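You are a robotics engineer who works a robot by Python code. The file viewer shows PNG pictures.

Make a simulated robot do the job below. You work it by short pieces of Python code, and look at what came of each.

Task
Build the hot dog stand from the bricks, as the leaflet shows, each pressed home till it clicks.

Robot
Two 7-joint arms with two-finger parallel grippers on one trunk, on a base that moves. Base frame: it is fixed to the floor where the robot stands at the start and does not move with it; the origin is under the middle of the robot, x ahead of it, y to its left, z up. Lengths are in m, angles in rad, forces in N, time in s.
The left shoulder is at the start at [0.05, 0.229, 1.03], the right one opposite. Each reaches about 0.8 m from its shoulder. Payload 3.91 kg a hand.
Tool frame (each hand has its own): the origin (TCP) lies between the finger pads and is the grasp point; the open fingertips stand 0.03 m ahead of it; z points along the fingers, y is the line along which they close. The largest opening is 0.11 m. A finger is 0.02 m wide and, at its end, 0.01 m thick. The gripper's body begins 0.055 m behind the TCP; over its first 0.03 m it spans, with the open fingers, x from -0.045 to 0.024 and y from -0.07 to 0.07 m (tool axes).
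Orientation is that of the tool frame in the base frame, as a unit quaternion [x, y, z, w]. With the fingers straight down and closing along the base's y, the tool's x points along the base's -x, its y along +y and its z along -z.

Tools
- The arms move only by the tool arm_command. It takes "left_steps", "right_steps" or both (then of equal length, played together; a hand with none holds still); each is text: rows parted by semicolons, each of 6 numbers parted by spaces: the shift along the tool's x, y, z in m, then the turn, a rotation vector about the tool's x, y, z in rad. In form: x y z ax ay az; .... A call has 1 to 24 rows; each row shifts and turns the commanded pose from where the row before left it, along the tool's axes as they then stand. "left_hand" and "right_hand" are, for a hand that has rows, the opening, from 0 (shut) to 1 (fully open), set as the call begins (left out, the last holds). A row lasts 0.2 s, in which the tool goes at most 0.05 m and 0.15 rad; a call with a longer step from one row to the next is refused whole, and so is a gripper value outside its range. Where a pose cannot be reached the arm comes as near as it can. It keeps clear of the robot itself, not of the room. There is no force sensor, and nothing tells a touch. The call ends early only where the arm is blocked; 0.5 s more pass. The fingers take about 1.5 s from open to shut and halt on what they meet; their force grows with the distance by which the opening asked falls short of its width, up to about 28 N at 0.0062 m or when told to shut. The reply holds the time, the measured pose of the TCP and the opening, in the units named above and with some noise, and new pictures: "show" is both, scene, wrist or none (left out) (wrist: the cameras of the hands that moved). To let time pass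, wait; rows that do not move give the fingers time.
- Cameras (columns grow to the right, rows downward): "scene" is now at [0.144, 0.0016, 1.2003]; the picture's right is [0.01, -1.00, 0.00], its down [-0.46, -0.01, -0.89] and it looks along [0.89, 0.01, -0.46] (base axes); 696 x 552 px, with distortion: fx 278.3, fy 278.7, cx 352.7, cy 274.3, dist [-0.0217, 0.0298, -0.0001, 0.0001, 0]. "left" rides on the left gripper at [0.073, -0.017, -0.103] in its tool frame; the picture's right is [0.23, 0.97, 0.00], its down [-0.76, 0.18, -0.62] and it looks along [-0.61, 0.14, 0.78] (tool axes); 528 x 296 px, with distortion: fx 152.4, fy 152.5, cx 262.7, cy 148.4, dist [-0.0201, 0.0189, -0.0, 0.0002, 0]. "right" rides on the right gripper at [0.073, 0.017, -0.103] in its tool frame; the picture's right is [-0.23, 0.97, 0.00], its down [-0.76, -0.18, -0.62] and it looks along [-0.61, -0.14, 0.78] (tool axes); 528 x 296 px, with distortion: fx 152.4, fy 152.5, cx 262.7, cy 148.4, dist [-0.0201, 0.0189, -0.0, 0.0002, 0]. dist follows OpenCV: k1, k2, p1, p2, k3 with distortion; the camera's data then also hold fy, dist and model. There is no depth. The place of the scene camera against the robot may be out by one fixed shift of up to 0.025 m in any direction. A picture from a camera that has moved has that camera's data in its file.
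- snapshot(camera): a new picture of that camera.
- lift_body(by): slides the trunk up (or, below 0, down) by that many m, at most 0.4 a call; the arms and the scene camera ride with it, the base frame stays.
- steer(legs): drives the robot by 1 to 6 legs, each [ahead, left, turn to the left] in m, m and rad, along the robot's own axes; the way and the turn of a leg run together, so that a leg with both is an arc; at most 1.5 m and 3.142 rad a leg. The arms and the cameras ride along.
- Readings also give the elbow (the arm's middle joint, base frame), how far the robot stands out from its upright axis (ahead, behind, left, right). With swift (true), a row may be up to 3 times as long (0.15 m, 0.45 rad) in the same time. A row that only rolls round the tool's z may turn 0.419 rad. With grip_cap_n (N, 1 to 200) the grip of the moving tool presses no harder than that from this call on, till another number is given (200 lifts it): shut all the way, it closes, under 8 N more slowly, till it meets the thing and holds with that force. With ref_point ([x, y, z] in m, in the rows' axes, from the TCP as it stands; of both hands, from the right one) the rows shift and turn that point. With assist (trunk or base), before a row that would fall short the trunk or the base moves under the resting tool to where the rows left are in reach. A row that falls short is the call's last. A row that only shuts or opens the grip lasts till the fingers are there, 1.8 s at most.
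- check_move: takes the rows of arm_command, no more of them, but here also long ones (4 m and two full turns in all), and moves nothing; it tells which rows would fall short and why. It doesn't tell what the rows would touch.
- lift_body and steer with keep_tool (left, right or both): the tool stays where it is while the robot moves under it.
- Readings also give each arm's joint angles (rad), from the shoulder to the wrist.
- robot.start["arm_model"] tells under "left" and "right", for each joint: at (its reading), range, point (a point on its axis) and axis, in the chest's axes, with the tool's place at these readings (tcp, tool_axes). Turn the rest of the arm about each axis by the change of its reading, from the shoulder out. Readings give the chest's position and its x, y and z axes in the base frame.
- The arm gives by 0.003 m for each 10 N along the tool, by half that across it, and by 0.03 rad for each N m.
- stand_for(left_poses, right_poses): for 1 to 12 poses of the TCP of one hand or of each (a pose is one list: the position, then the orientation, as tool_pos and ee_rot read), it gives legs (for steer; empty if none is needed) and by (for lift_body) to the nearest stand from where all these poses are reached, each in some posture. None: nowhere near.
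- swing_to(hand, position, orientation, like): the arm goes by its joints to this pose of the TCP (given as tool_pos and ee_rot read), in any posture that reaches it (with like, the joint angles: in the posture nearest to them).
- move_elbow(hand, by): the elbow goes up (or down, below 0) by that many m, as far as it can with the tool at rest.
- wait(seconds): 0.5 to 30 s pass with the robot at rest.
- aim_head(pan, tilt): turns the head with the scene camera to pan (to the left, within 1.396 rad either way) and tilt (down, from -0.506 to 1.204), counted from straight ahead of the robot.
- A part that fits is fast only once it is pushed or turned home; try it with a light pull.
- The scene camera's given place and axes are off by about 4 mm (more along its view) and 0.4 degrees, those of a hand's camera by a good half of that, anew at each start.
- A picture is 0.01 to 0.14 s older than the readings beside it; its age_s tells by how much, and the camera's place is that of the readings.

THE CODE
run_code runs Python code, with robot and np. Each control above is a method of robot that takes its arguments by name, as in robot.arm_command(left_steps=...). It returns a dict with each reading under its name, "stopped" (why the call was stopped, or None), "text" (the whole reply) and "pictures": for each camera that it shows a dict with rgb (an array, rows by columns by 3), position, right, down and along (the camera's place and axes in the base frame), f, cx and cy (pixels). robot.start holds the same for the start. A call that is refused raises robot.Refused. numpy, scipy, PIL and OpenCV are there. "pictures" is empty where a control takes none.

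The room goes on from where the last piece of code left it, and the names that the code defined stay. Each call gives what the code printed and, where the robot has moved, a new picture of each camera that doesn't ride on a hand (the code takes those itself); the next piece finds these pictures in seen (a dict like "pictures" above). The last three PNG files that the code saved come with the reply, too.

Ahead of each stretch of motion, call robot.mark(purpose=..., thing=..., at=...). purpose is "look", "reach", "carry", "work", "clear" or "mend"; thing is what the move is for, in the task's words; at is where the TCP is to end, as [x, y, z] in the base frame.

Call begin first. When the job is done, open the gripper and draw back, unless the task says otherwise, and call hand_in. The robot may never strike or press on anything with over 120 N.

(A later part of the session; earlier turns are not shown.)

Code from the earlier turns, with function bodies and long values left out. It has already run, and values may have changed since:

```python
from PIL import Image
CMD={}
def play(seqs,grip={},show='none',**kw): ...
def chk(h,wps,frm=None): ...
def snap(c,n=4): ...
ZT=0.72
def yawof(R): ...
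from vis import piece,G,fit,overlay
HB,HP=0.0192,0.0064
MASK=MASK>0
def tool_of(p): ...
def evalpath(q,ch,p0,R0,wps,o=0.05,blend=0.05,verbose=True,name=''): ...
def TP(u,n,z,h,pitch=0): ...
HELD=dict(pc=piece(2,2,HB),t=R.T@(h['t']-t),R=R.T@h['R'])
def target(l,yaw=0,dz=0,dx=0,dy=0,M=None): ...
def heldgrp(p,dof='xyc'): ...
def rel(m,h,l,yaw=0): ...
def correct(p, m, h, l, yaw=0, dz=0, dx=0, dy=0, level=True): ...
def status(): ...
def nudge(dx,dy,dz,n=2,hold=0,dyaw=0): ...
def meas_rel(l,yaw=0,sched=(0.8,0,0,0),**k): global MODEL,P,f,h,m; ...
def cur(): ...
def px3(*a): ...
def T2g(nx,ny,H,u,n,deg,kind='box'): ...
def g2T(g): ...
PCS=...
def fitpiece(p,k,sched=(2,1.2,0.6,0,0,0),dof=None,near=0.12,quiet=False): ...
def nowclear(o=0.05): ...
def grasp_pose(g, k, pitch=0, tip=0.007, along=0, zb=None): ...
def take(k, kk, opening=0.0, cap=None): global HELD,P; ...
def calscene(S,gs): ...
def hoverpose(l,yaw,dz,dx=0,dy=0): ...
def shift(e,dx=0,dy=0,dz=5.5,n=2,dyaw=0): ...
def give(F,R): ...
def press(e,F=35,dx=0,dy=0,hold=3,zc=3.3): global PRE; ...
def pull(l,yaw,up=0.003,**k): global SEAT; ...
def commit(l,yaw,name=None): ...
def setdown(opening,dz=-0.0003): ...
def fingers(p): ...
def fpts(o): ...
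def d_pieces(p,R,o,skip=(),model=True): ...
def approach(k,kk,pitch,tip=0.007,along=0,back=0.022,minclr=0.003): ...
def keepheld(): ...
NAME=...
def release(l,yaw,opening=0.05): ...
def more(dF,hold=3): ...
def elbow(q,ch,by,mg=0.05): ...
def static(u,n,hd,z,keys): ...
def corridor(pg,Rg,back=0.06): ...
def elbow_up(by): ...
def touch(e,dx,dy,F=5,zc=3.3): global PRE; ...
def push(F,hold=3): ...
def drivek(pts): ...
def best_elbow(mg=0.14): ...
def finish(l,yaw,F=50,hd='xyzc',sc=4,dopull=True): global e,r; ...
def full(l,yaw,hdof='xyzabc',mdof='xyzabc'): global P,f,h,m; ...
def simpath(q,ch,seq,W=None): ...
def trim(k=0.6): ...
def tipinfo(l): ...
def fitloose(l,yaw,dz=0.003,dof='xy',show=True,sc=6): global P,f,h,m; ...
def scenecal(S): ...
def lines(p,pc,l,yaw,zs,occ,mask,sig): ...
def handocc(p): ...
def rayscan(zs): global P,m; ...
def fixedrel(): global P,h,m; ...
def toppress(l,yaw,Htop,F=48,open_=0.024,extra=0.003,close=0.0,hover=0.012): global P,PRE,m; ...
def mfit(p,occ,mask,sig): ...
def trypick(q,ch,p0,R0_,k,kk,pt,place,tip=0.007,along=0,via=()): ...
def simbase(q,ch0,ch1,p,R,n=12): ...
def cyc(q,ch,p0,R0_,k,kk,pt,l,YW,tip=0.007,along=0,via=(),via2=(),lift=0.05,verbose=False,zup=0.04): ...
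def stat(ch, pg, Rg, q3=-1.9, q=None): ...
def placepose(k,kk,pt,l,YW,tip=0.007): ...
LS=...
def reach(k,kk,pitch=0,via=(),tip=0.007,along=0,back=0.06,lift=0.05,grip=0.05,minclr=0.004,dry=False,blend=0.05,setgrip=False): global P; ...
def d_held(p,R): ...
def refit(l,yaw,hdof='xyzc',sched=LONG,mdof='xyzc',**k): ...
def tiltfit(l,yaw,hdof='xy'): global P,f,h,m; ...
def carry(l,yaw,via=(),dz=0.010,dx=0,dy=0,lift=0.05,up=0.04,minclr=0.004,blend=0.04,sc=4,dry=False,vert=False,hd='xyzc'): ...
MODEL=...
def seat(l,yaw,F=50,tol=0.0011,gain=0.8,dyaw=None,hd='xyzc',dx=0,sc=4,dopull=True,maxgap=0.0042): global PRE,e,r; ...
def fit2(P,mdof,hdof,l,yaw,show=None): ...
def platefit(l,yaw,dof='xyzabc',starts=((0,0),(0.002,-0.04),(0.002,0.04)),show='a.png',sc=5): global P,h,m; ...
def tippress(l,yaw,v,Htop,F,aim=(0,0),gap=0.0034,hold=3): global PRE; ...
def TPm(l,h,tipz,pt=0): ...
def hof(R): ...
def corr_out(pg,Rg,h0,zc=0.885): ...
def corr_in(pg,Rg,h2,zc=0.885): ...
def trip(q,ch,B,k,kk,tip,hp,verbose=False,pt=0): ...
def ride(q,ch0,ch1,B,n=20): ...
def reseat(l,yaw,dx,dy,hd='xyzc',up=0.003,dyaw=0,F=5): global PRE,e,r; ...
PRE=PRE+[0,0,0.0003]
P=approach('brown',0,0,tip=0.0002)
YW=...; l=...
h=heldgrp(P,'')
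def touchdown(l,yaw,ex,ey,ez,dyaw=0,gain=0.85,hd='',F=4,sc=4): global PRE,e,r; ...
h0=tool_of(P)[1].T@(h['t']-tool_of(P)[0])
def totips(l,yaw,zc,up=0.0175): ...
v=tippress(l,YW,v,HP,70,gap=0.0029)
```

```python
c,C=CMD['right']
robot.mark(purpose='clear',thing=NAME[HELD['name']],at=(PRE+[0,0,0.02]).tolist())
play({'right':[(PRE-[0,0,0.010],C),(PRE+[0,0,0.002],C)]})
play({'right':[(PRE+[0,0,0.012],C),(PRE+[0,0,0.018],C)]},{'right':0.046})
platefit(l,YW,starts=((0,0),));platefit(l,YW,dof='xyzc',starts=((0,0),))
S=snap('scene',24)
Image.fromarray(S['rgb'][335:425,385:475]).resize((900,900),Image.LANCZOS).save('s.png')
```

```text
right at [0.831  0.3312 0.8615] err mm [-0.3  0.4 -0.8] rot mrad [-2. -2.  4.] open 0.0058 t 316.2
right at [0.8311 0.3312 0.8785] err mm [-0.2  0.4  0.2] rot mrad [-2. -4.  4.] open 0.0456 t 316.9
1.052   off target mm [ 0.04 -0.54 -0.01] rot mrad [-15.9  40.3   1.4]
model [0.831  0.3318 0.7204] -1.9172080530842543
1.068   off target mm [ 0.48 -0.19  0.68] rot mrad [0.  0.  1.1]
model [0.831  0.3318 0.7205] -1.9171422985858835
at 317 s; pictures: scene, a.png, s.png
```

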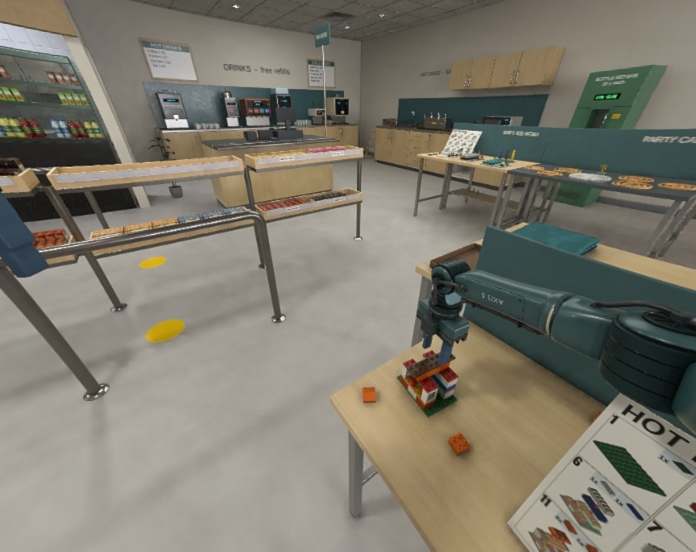

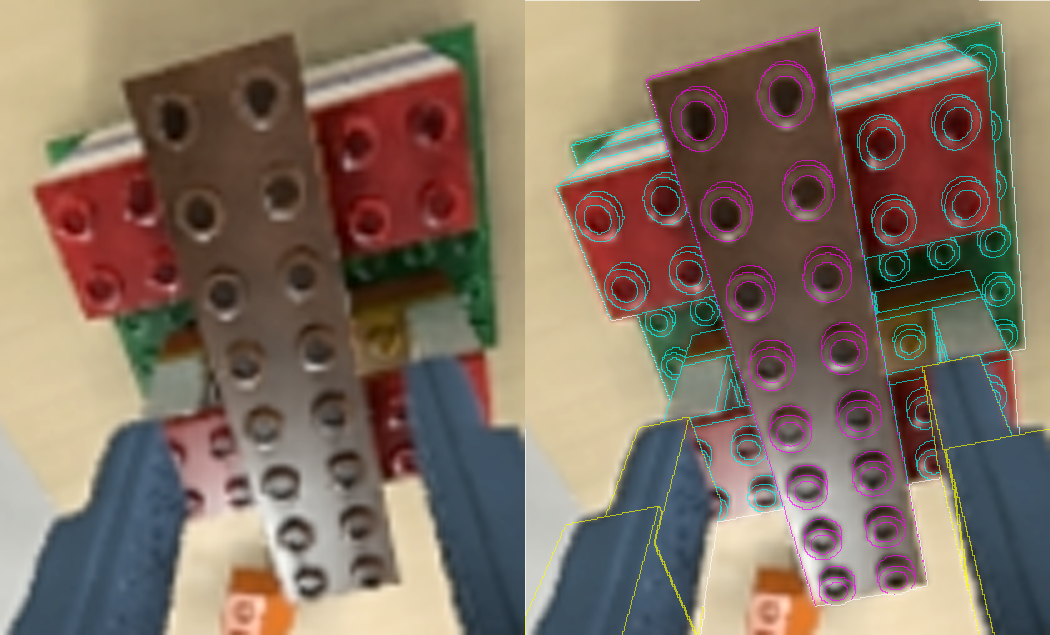

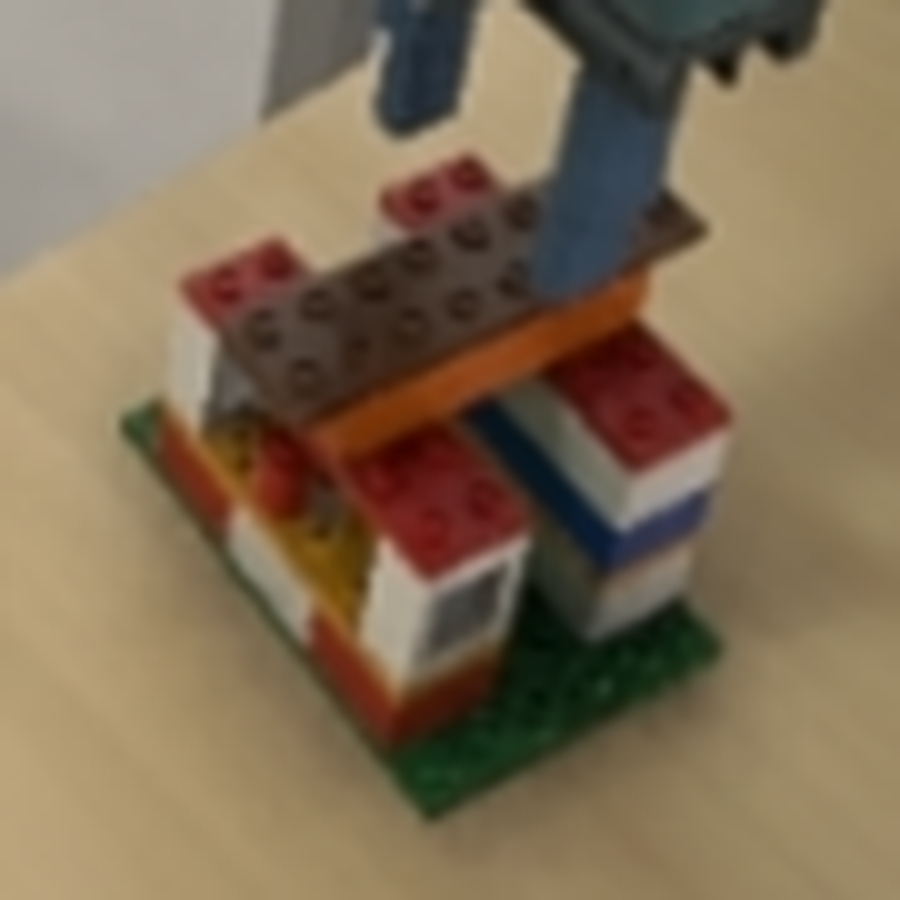

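```python
commit(l,YW)
VIA=[TP(0.27,0.35,0.895,-188),TP(0.42,0.405,0.885,-190),TP(0.74,0.415,0.86,-200)]
reach('yp3',2,0,tip=0.0002,lift=0.012,via=VIA,back=0.05,blend=0.06,dry=True)
pg,Rg=grasp_pose(PCS['yp3'],2,0,0.0002);p0,R0_=CMD['right']
chk('right',VIA+[(pg+[0,0,0.05],Rg),(pg,Rg)]);
```

```text
to yp3 err 0 0 clr(armL,armP,handL,handP) [70. 68. 50. 30.] lim j3 0.43 q [ 0.96  1.55 -2.14  0.79 -0.54  0.84  0.17] dq 0.18
down err 0 0 clr(armL,armP,handL,handP) [ 32.  68. 104.  30.] lim j3 0.39 q [ 0.67  1.34 -2.15  0.54 -0.13  0.85 -0.01] dq 0.15
h 157.6651098849061 {'yp3': 9.3}
room on the way {}
every row is in reach
at 317 s; pictures: scene
```

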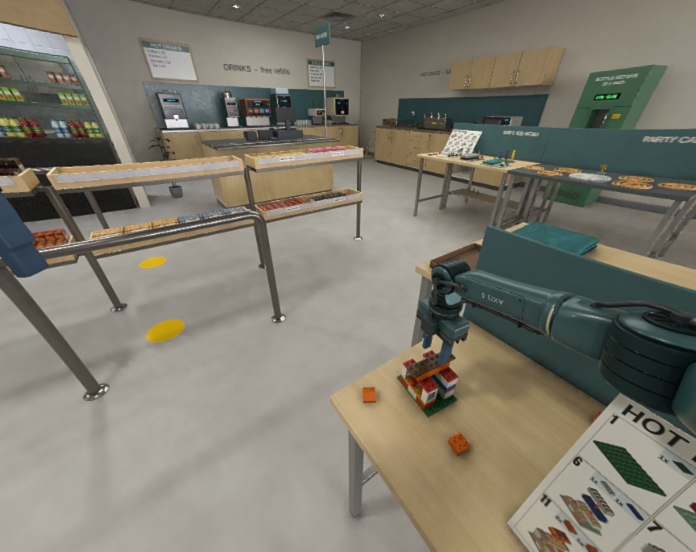

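```python
reach('yp3',2,0,tip=0.0002,lift=0.012,via=VIA,back=0.05,blend=0.06)
pg,Rg=grasp_pose(PCS['yp3'],2,0,0.0002);evalpath(*cur(),[(pg,Rg)],name='down');
```

```text
to yp3 err 0 0 clr(armL,armP,handL,handP) [70. 68. 50. 30.] lim j3 0.43 q [ 0.96  1.55 -2.14  0.79 -0.54  0.84  0.17] dq 0.18
down err 0 0 clr(armL,armP,handL,handP) [ 32.  68. 104.  30.] lim j3 0.39 q [ 0.67  1.34 -2.15  0.54 -0.13  0.85 -0.01] dq 0.15
h 157.6651098849061 {'yp3': 9.3}
room on the way {}
right at [ 0.8811 -0.4095  0.8008] err mm [-0.8  0.1  0.6] rot mrad [-1.  4. -0.] open 0.0456 t 321.3
t 321.3 err [-0.8  0.1  0.6] [-1.  4. -0.] q [0.862, 1.548, -2.037, 0.785, -0.545, 0.85, 0.173] chest [0.2589, 0.0486, 1.1988]
clear now (armL,armP,handL,handP) [ 69.  67. 110.  30.]
yp3 [0.838  0.4224] 67.6 z 0.7200 cost 0.77 step 0.61
down err 0 0 clr(armL,armP,handL,handP) [ 33.  68. 103.  30.] lim j3 0.48 q [ 0.64  1.36 -2.07  0.57 -0.19  0.84  0.02] dq 0.12
at 321 s; pictures: scene, a.png
```

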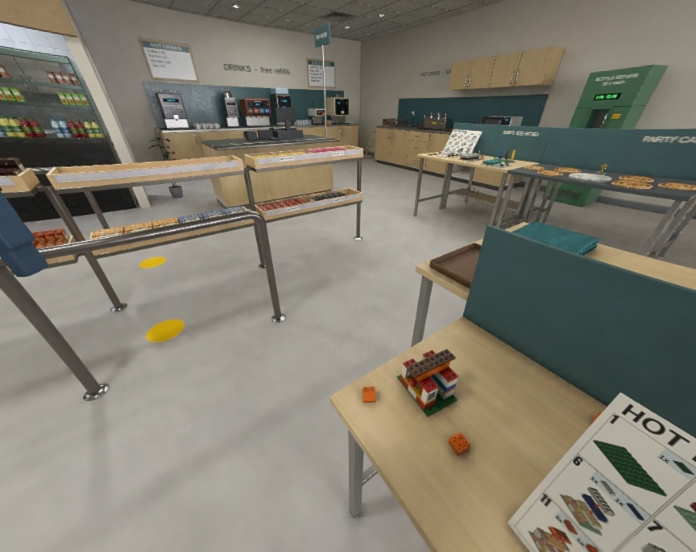

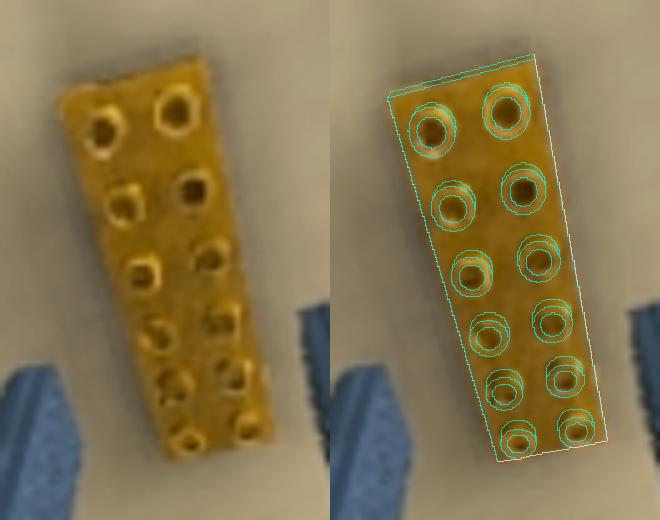

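```python
P=approach('yp3',2,0,tip=0.0002);status();nowclear()
fitpiece(P,'yp3',dof='xyzc',sched=(0.6,0,0,0,0,0));t_,R_=tool_of(P);fd=R_.T@(PCS['yp3']['t']-t_);print('free depth',fd*1e3);PCS['yp3']['t'][2]=ZT
if fd[2]<0.0318:
    take('yp3',2)
    hh=heldgrp(P,'xyzc');fit(P,[hh,fingers(P)],MASK,sched=(0.6,0,0,0,0,0));t_,R_=tool_of(P);print('free',R_.T@(hh['t']-t_)*1e3,yawof((R_@HELD['R']).T@hh['R'])*1e3)
    l=LS['yp3'][0];YW=np.pi/2
    VIA=[TP(0.74,0.415,0.865,-200),TP(0.42,0.405,0.89,-190),TP(0.27,0.35,0.90,-188)]
    carry(l,YW,via=VIA,lift=0.06,up=0.025,blend=0.06,dry=True)
```

```text
err 0 0 clr(armL,armP,handL,handP) [ 33.  68. 103.  30.] lim j3 0.48 q [ 0.64  1.36 -2.07  0.57 -0.19  0.84  0.02] dq 0.12
finger room {'yp3': 7.1}
right at [ 0.8805 -0.4083  0.75  ] err mm [-0.5  0.5 -0.2] rot mrad [-1.  4. -2.] open 0.0456 t 322.5
yp3 [0.8384 0.4227] 67.6 z 0.7200 cost 0.89 step 0.07
in tool [ 1.2  0.3 30. ]
t 322.5 err [-0.5  0.5 -0.2] [-1.  4. -2.] q [0.62, 1.349, -2.054, 0.553, -0.201, 0.848, 0.019] chest [0.2588, 0.0487, 1.1988]
clear now (armL,armP,handL,handP) [ 32.  68. 102.  31.]
yp3 [0.8384 0.4227] 67.6 z 0.7200 cost 0.89 step 0.0
free depth [ 1.2666  0.3503 29.9572]
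right at [ 0.88   -0.4088  0.7499] err mm [-1.   0.  -0.3] rot mrad [ 1.  2. -0.] open 0.0308 t 323.2
yp3 [0.8389 0.4222] 67.7 z 0.7200 cost 0.89 step 0.32
yaw vs hand mrad 0.7
in tool [ 1.11  0.3  29.9 ]
free [ 1.2682  0.3703 29.5171] 0.8240289694412496
carry err 0 0 clr(armL,armP,handL,handP) [43. 69. 51. 31.] lim j3 0.50 q [ 1.3   0.28 -1.52  0.74 -1.73  1.36  1.56] dq 0.19
h 172.23488498027368 room at seat {'M:o26': 3.5, 'M:brown': 0.0}
load room on the way {} fingers {} leaflet 46 panel 73
at 323 s; pictures: scene, a.png
```

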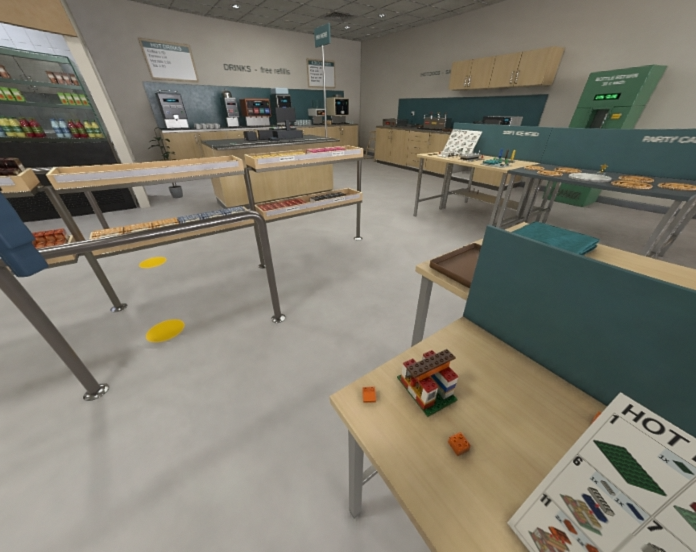

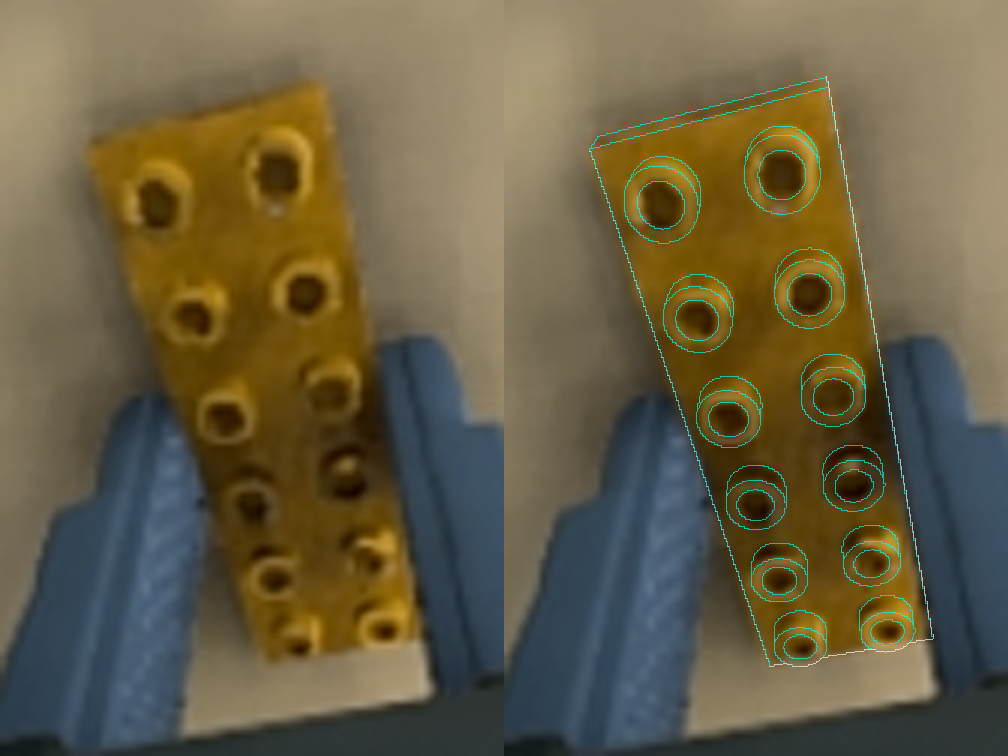

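```python
HELD['t']=np.array([0.00105,0.00025,0.0301])
e,r=carry(l,YW,via=VIA,lift=0.06,up=0.025,blend=0.06,dz=0.009,hd='')
fit2(P,'xyzabc','',l,YW);fit2(P,'xyzc','xyzc',l,YW);
```

```text
carry err 0 0 clr(armL,armP,handL,handP) [43. 69. 51. 31.] lim j3 0.50 q [ 1.29  0.28 -1.52  0.74 -1.73  1.36  1.56] dq 0.19
h 172.23488498027368 room at seat {'M:o26': 3.7, 'M:brown': 0.1}
load room on the way {} fingers {} leaflet 46 panel 73
right at [0.8289 0.333  0.8607] err mm [-1.3  0.6 -0.8] rot mrad [ 2. -2.  1.] open 0.0308 t 328.1
t 328.1 err [-1.3  0.6 -0.8] [ 2. -2.  1.] q [1.29, 0.286, -1.51, 0.75, -1.742, 1.361, 1.571] chest [0.2585, 0.0485, 1.1989]
model [0.83   0.3313 0.7199] yaw -1.9183 | held in tool [ 1.05  0.25 30.1 ] | cost 0.88 step 0.01
   off target mm [-1.08 -0.54  8.31] rot mrad [1.6 2.6 1.8]
xyzabc  cost 0.852 tilt [ 6.7  4.7 -0. ]   off target mm [-1.3  -0.26  8.24] rot mrad [-5.1 -2.2  1.7]
xyzc xyzc cost 1.158 tilt [0. 0. 0.]   off target mm [-0.95 -0.29  9.17] rot mrad [1.6 2.6 3.1]
at 328 s; pictures: scene, a.png
```

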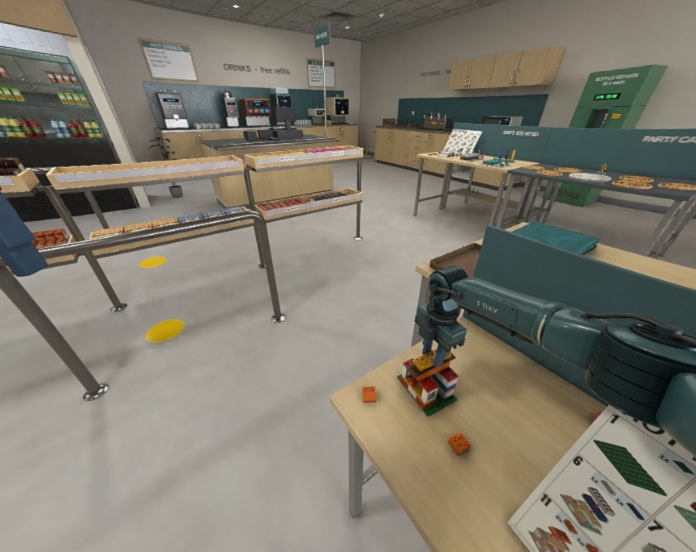

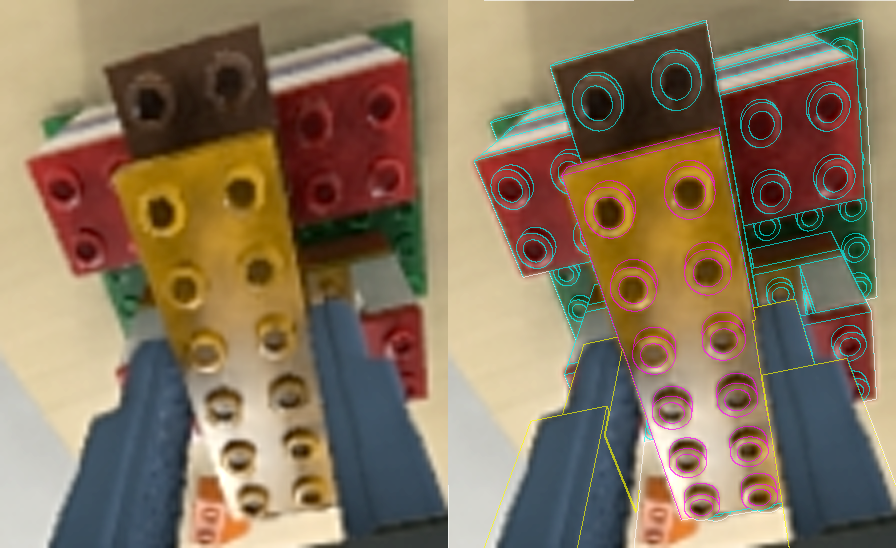

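```python
touchdown(l,YW,-1.2,-0.35,8.3,dyaw=0,gain=0.8);status()
```

```text
right at [0.8306 0.3321 0.8571] err mm [0.5 0.7 1.8] rot mrad [ 4. -1.  1.] open 0.0308 t 328.9
model [0.8315 0.3319 0.7209] yaw -1.9145 | held in tool [ 1.05  0.25 30.1 ] | cost 0.92 step 0.0
   off target mm [0.22 0.04 3.71] rot mrad [-0.7  4.2 -2.1]
xyzabc  cost 0.893 tilt [ 4.5  5.7 -0. ]   off target mm [-0.02  0.19  3.59] rot mrad [-5.3 -1.5 -1.7]
t 328.9 err [0.5 0.7 1.8] [ 4. -1.  1.] q [1.283, 0.284, -1.51, 0.742, -1.742, 1.353, 1.564] chest [0.2582, 0.0483, 1.199]
at 329 s; pictures: scene, a.png
```

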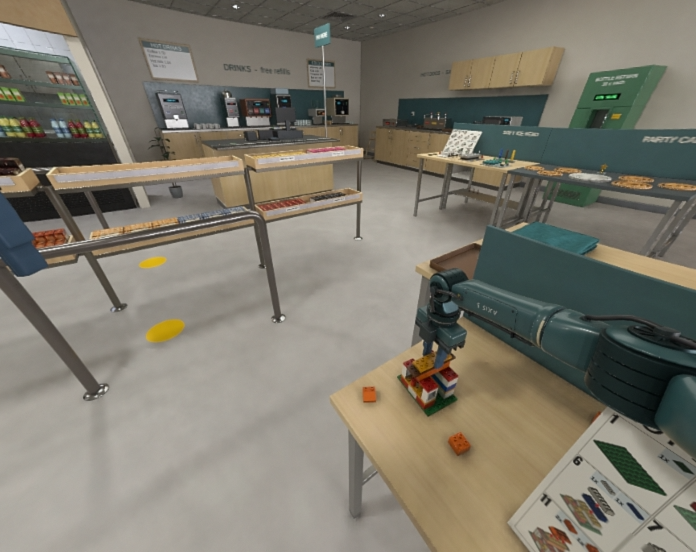

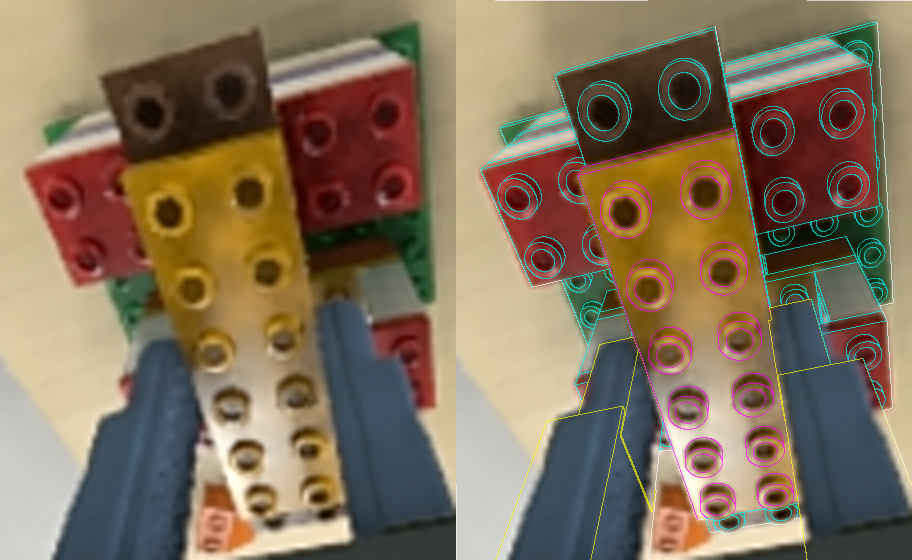

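```python
e,r=refit(l,YW,hdof='xyzc');h0=tool_of(P)[1].T@(h['t']-tool_of(P)[0]);g0=e[2]
robot.mark(purpose='work',thing=NAME[HELD['name']],at=hoverpose(l,YW,0)[0].tolist())
push(52,hold=2);e,r=refit(l,YW,hdof='xyzc',show=True,sc=4);print('slip',(tool_of(P)[1].T@(h['t']-tool_of(P)[0])-h0)*1e3,'drop',(g0-e[2])*1e3)
fit2(P,'xyzabc','xyzabc',l,YW);status()
```

```text
model [0.8315 0.3319 0.7208] yaw -1.9145 | held in tool [ 1.26  0.34 29.44] | cost 1.19 step 0.07
   off target mm [0.32 0.25 4.43] rot mrad [-0.7  4.2 -1.5]
right at [0.8306 0.3323 0.8566] err mm [ 0.5  0.9 15.7] rot mrad [ 4. -5.  1.] open 0.0308 t 330.0
model [0.8316 0.332  0.7208] yaw -1.9143 | held in tool [ 1.3   0.32 29.35] | cost 1.17 step 0.17
   off target mm [0.23 0.26 4.03] rot mrad [ 3.2  4.9 -3.6]
slip [ 0.0426 -0.0231 -0.097 ] drop 0.40610702699549195
xyzabc xyzabc cost 1.146 tilt [ 5.3  5.6 -0. ]   off target mm [-0.41 -0.04  3.21] rot mrad [-11.3  23.3  -2.7]
t 330.0 err [ 0.5  0.9 15.7] [ 4. -5.  1.] q [1.279, 0.269, -1.51, 0.709, -1.742, 1.349, 1.546] chest [0.2565, 0.0475, 1.1992]
at 330 s; pictures: scene, a.png
```

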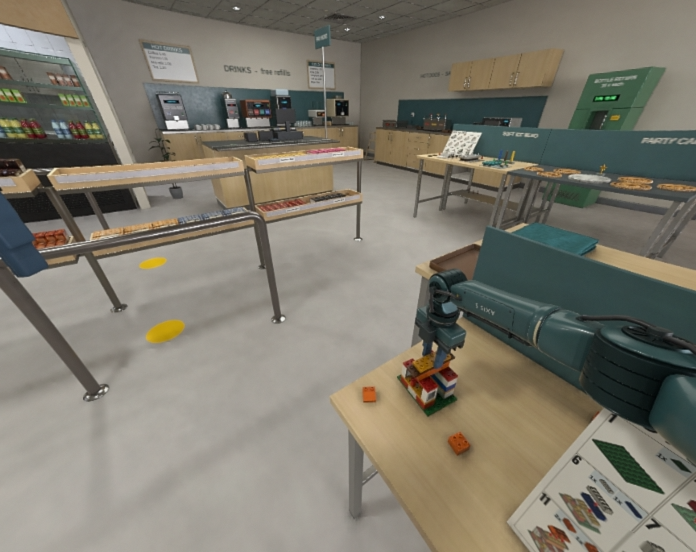

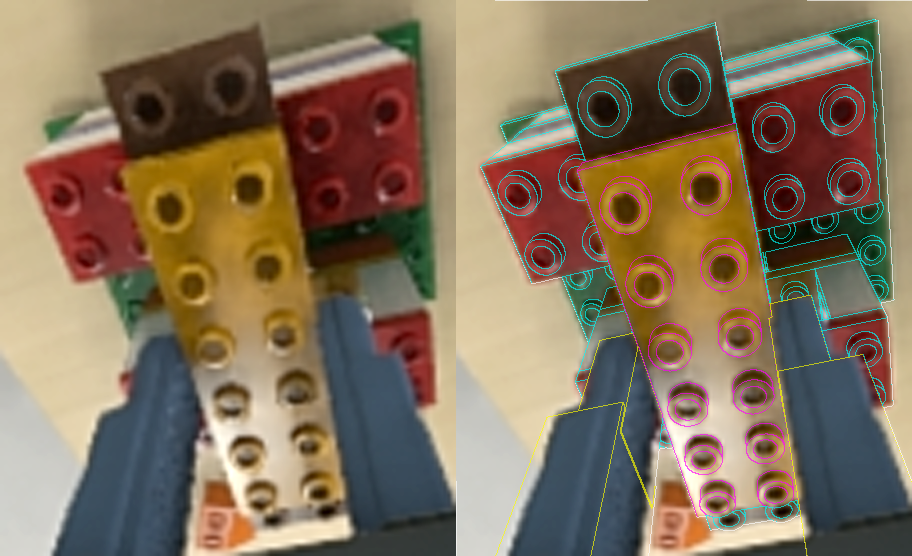

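```python
def totips(l,yaw,zc,up=0.0175):
    c,C=CMD['right'];a=np.r_[PRE[:2],zc]
    robot.mark(purpose='work',thing=NAME[HELD['name']],at=(MODEL['t']+MODEL['R']@l+[0,0,HELD['pc']['H']+0.0345]).tolist())
    play({'right':[((c+a)/2,C),(a,C)]})
    play({'right':[(a,C)]},{'right':0.041})
    play({'right':[(a+[0,0,up*0.55],C),(a+[0,0,up],C)]})
    play({'right':[CMD['right']]},{'right':0.006})
    platefit(l,yaw,dof='xyzc',starts=((0.003,0),));return tipinfo(l)
v=totips(l,YW,0.8558,up=0.0175)
if np.abs(v[:2]).max()<0.003 and v[2]>0.0155: v=tippress(l,YW,v,HP,72,gap=0.003);status()
```

```text
right at [0.8307 0.3324 0.8566] err mm [0.6 1.  0.8] rot mrad [ 4. -5.  1.] open 0.0308 t 330.7
right at [0.8309 0.3322 0.8567] err mm [0.8 0.8 0.9] rot mrad [-5.  5. -1.] open 0.041 t 331.2
right at [0.831  0.3325 0.8734] err mm [0.9 1.1 0.1] rot mrad [-5.  3. -1.] open 0.041 t 332.0
right at [0.8301 0.332  0.8714] err mm [-0.   0.6 -1.9] rot mrad [-5.  5. -1.] open 0.0053 t 333.0
0.961   off target mm [0.18 0.82 5.48] rot mrad [ 0.   0.  -4.8]
model [0.831  0.3315 0.7191] -1.9166682205581342
tip in model [ 0.  -1.2 19.9]
right at [0.8309 0.3312 0.8654] err mm [-0.4  0.2 19.7] rot mrad [-2.  0.  1.] open 0.0052 t 334.9
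0.946   off target mm [0.37 0.88 5.69] rot mrad [0.  0.  1.3]
0.944   off target mm [0.31 0.62 5.36] rot mrad [0.  0.  1.5]
model [0.8305 0.3311 0.7196] -1.9142799075650099
tip in model [-0.1  0.3 13.4]
t 334.9 err [-0.4  0.2 19.7] [-2.  0.  1.] q [1.295, 0.272, -1.506, 0.714, -1.737, 1.37, 1.546] chest [0.2569, 0.0464, 1.1977]
at 335 s; pictures: scene, a.png
```

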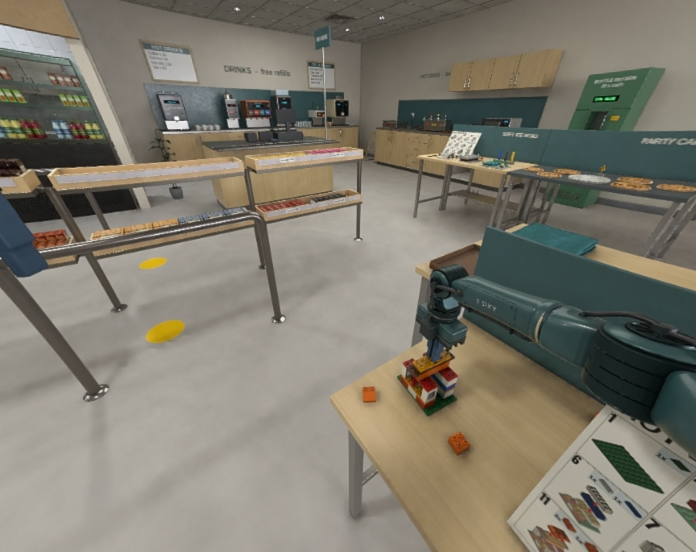

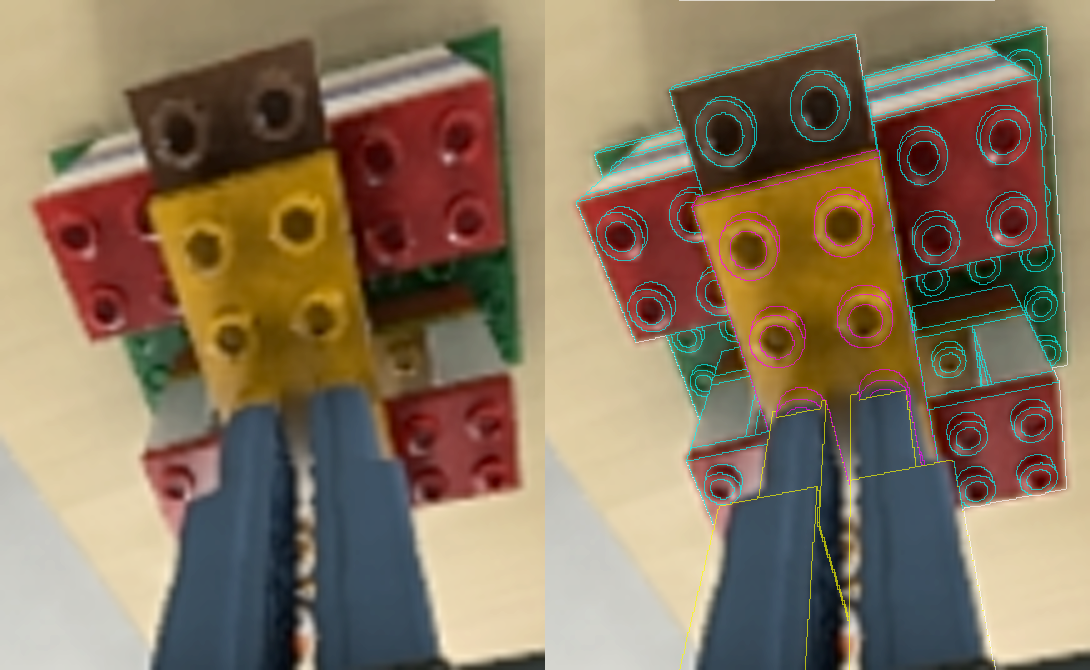

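```python
platefit(l,YW,dof='xyzabc',starts=((0.003,0),))
S=snap('scene',32)
Image.fromarray(S['rgb'][340:400,395:465]).resize((70*14,60*14),Image.LANCZOS).save('s.png')
Image.fromarray(P['rgb'][20:150,200:330]).resize((910,910),Image.LANCZOS).save('b.png')
```

```text
0.942   off target mm [-0.16 -0.26  4.86] rot mrad [-39.1  43.9   5.7]
model [0.8305 0.3311 0.7196] -1.9144085621662557
at 335 s; pictures: a.png, s.png, b.png
```

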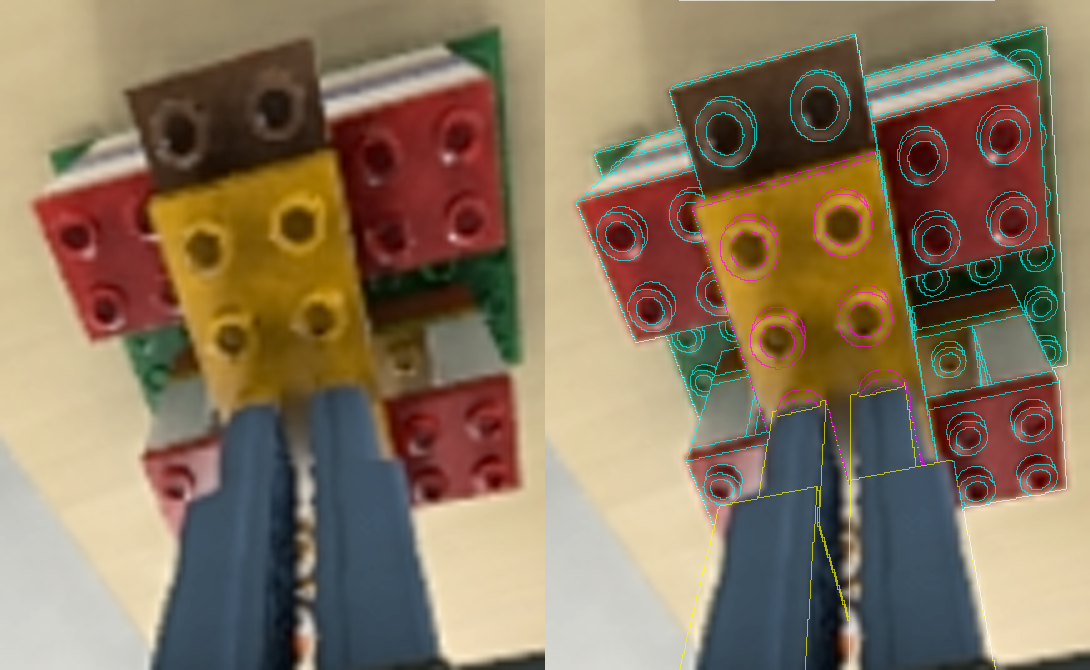

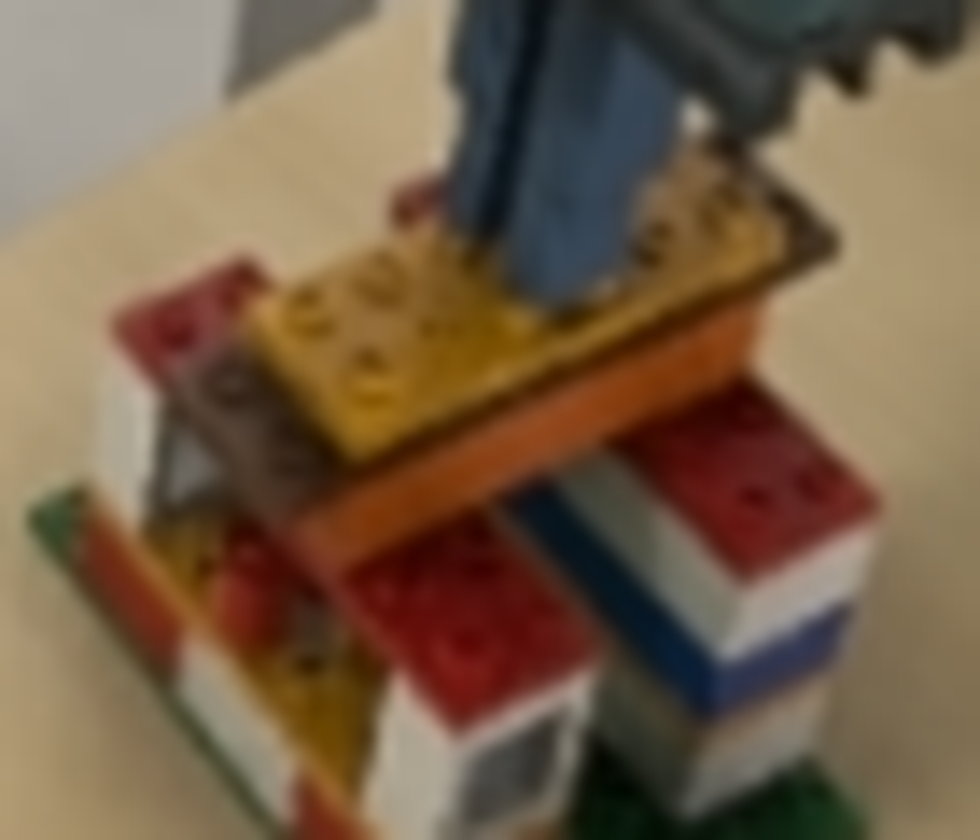

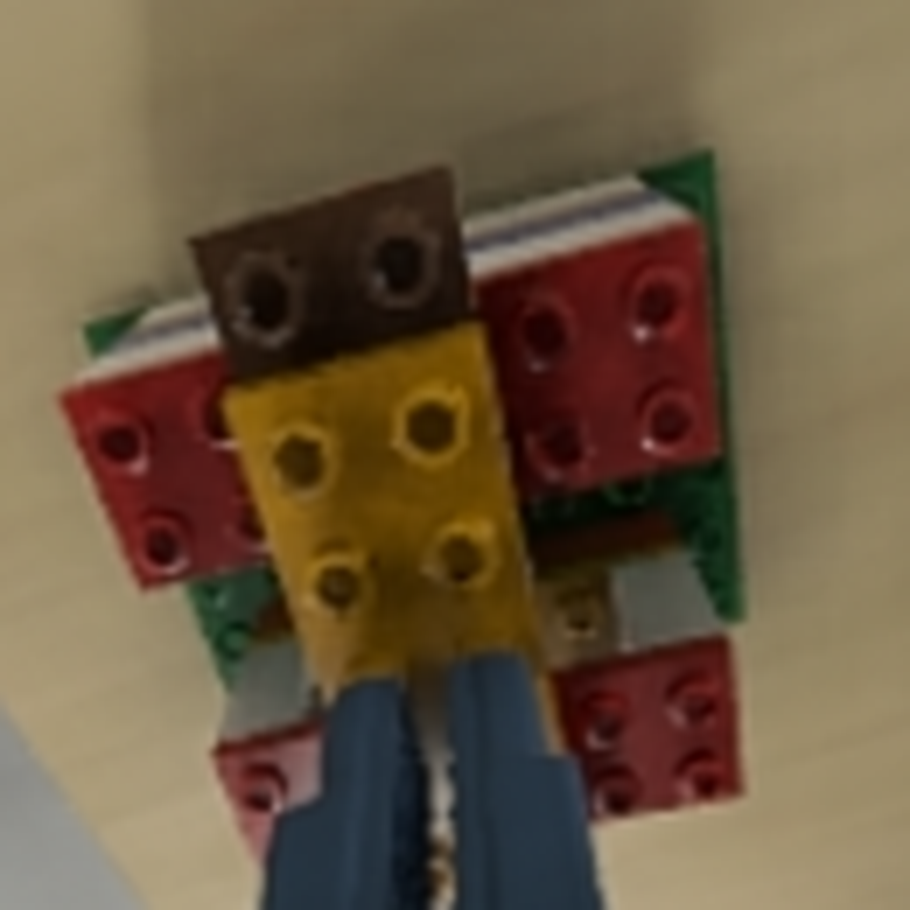

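```python
more(15,hold=3);platefit(l,YW,dof='xyzc',starts=((0,0),(0.003,0)));v=tipinfo(l);status()
```

```text
right at [0.8301 0.3326 0.8636] err mm [-1.2  1.6 22.4] rot mrad [-2.  0.  1.] open 0.0052 t 336.0
0.945   off target mm [0.47 1.29 3.8 ] rot mrad [0.  0.  0.4]
0.945   off target mm [0.47 1.26 3.79] rot mrad [0.  0.  0.5]
model [0.8298 0.3325 0.7207] -1.9147262728768664
tip in model [-0.1  0.2 10.5]
t 336.0 err [-1.2  1.6 22.4] [-2.  0.  1.] q [1.292, 0.267, -1.506, 0.702, -1.738, 1.365, 1.539] chest [0.2568, 0.0463, 1.1977]
at 336 s; pictures: scene, a.png
```

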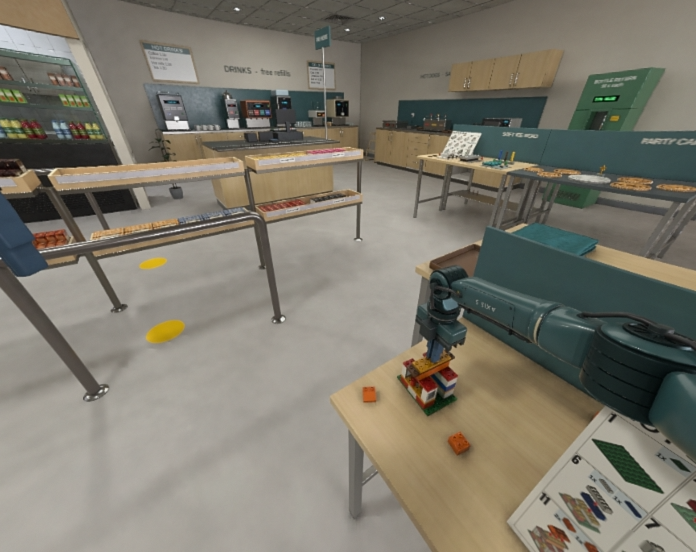

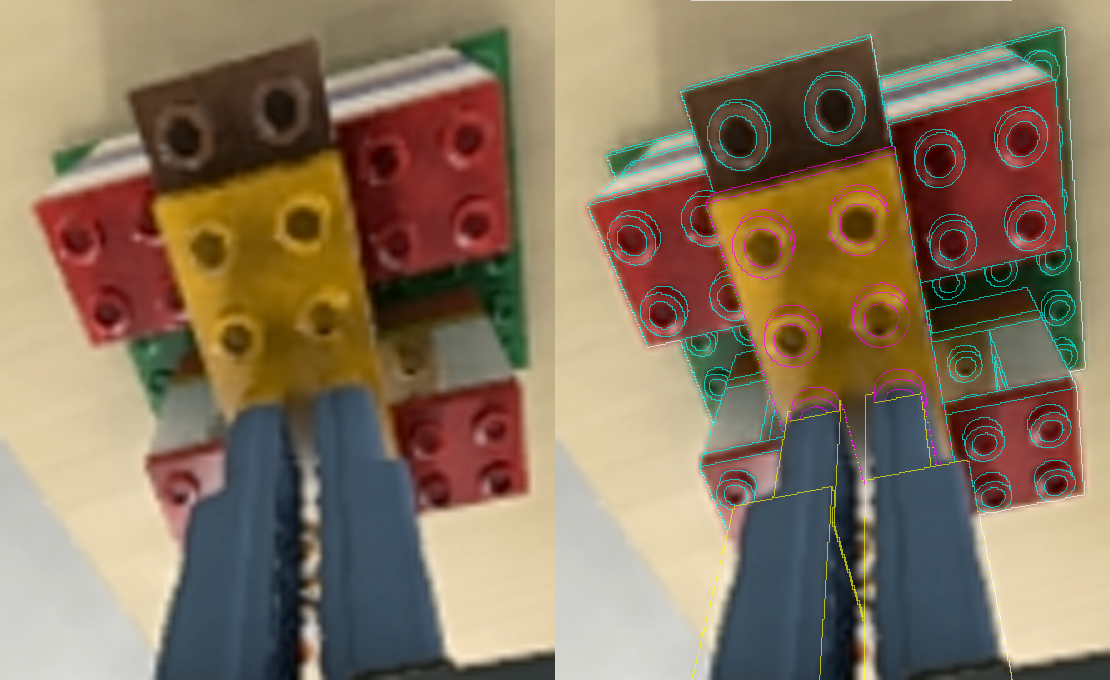

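```python
c,C=CMD['right']
robot.mark(purpose='clear',thing=NAME[HELD['name']],at=(PRE+[0,0,0.02]).tolist())
play({'right':[(PRE-[0,0,0.013],C),(PRE+[0,0,0.001],C)]})
play({'right':[(PRE+[0,0,0.012],C),(PRE+[0,0,0.018],C)]},{'right':0.046})
platefit(l,YW,starts=((0,0),));platefit(l,YW,dof='xyzc',starts=((0,0),));platefit(l,YW,dof='z',starts=((0,0),))
S=snap('scene',32)
Image.fromarray(S['rgb'][340:400,395:465]).resize((70*14,60*14),Image.LANCZOS).save('s.png')
```

```text
right at [0.8311 0.3317 0.8679] err mm [-0.2  0.7 -0.4] rot mrad [-5.  3.  3.] open 0.0053 t 336.9
right at [0.831  0.3313 0.8851] err mm [-0.3  0.3 -0.2] rot mrad [-8.  1.  3.] open 0.0455 t 337.8
1.11   off target mm [-0.49 -0.56 -0.58] rot mrad [-16.   32.   -0.4]
model [0.8313 0.3317 0.7202] -1.913249692516076
1.133   off target mm [-0.1   0.02  0.52] rot mrad [ 0.   0.  -1.8]
model [0.8313 0.3317 0.7201] -1.9130034656267365
1.11   off target mm [-0.    0.01  0.57] rot mrad [ 0.   0.  -0.1]
model [0.8313 0.3317 0.7201] -1.9129395703182168
at 338 s; pictures: scene, a.png, s.png
```

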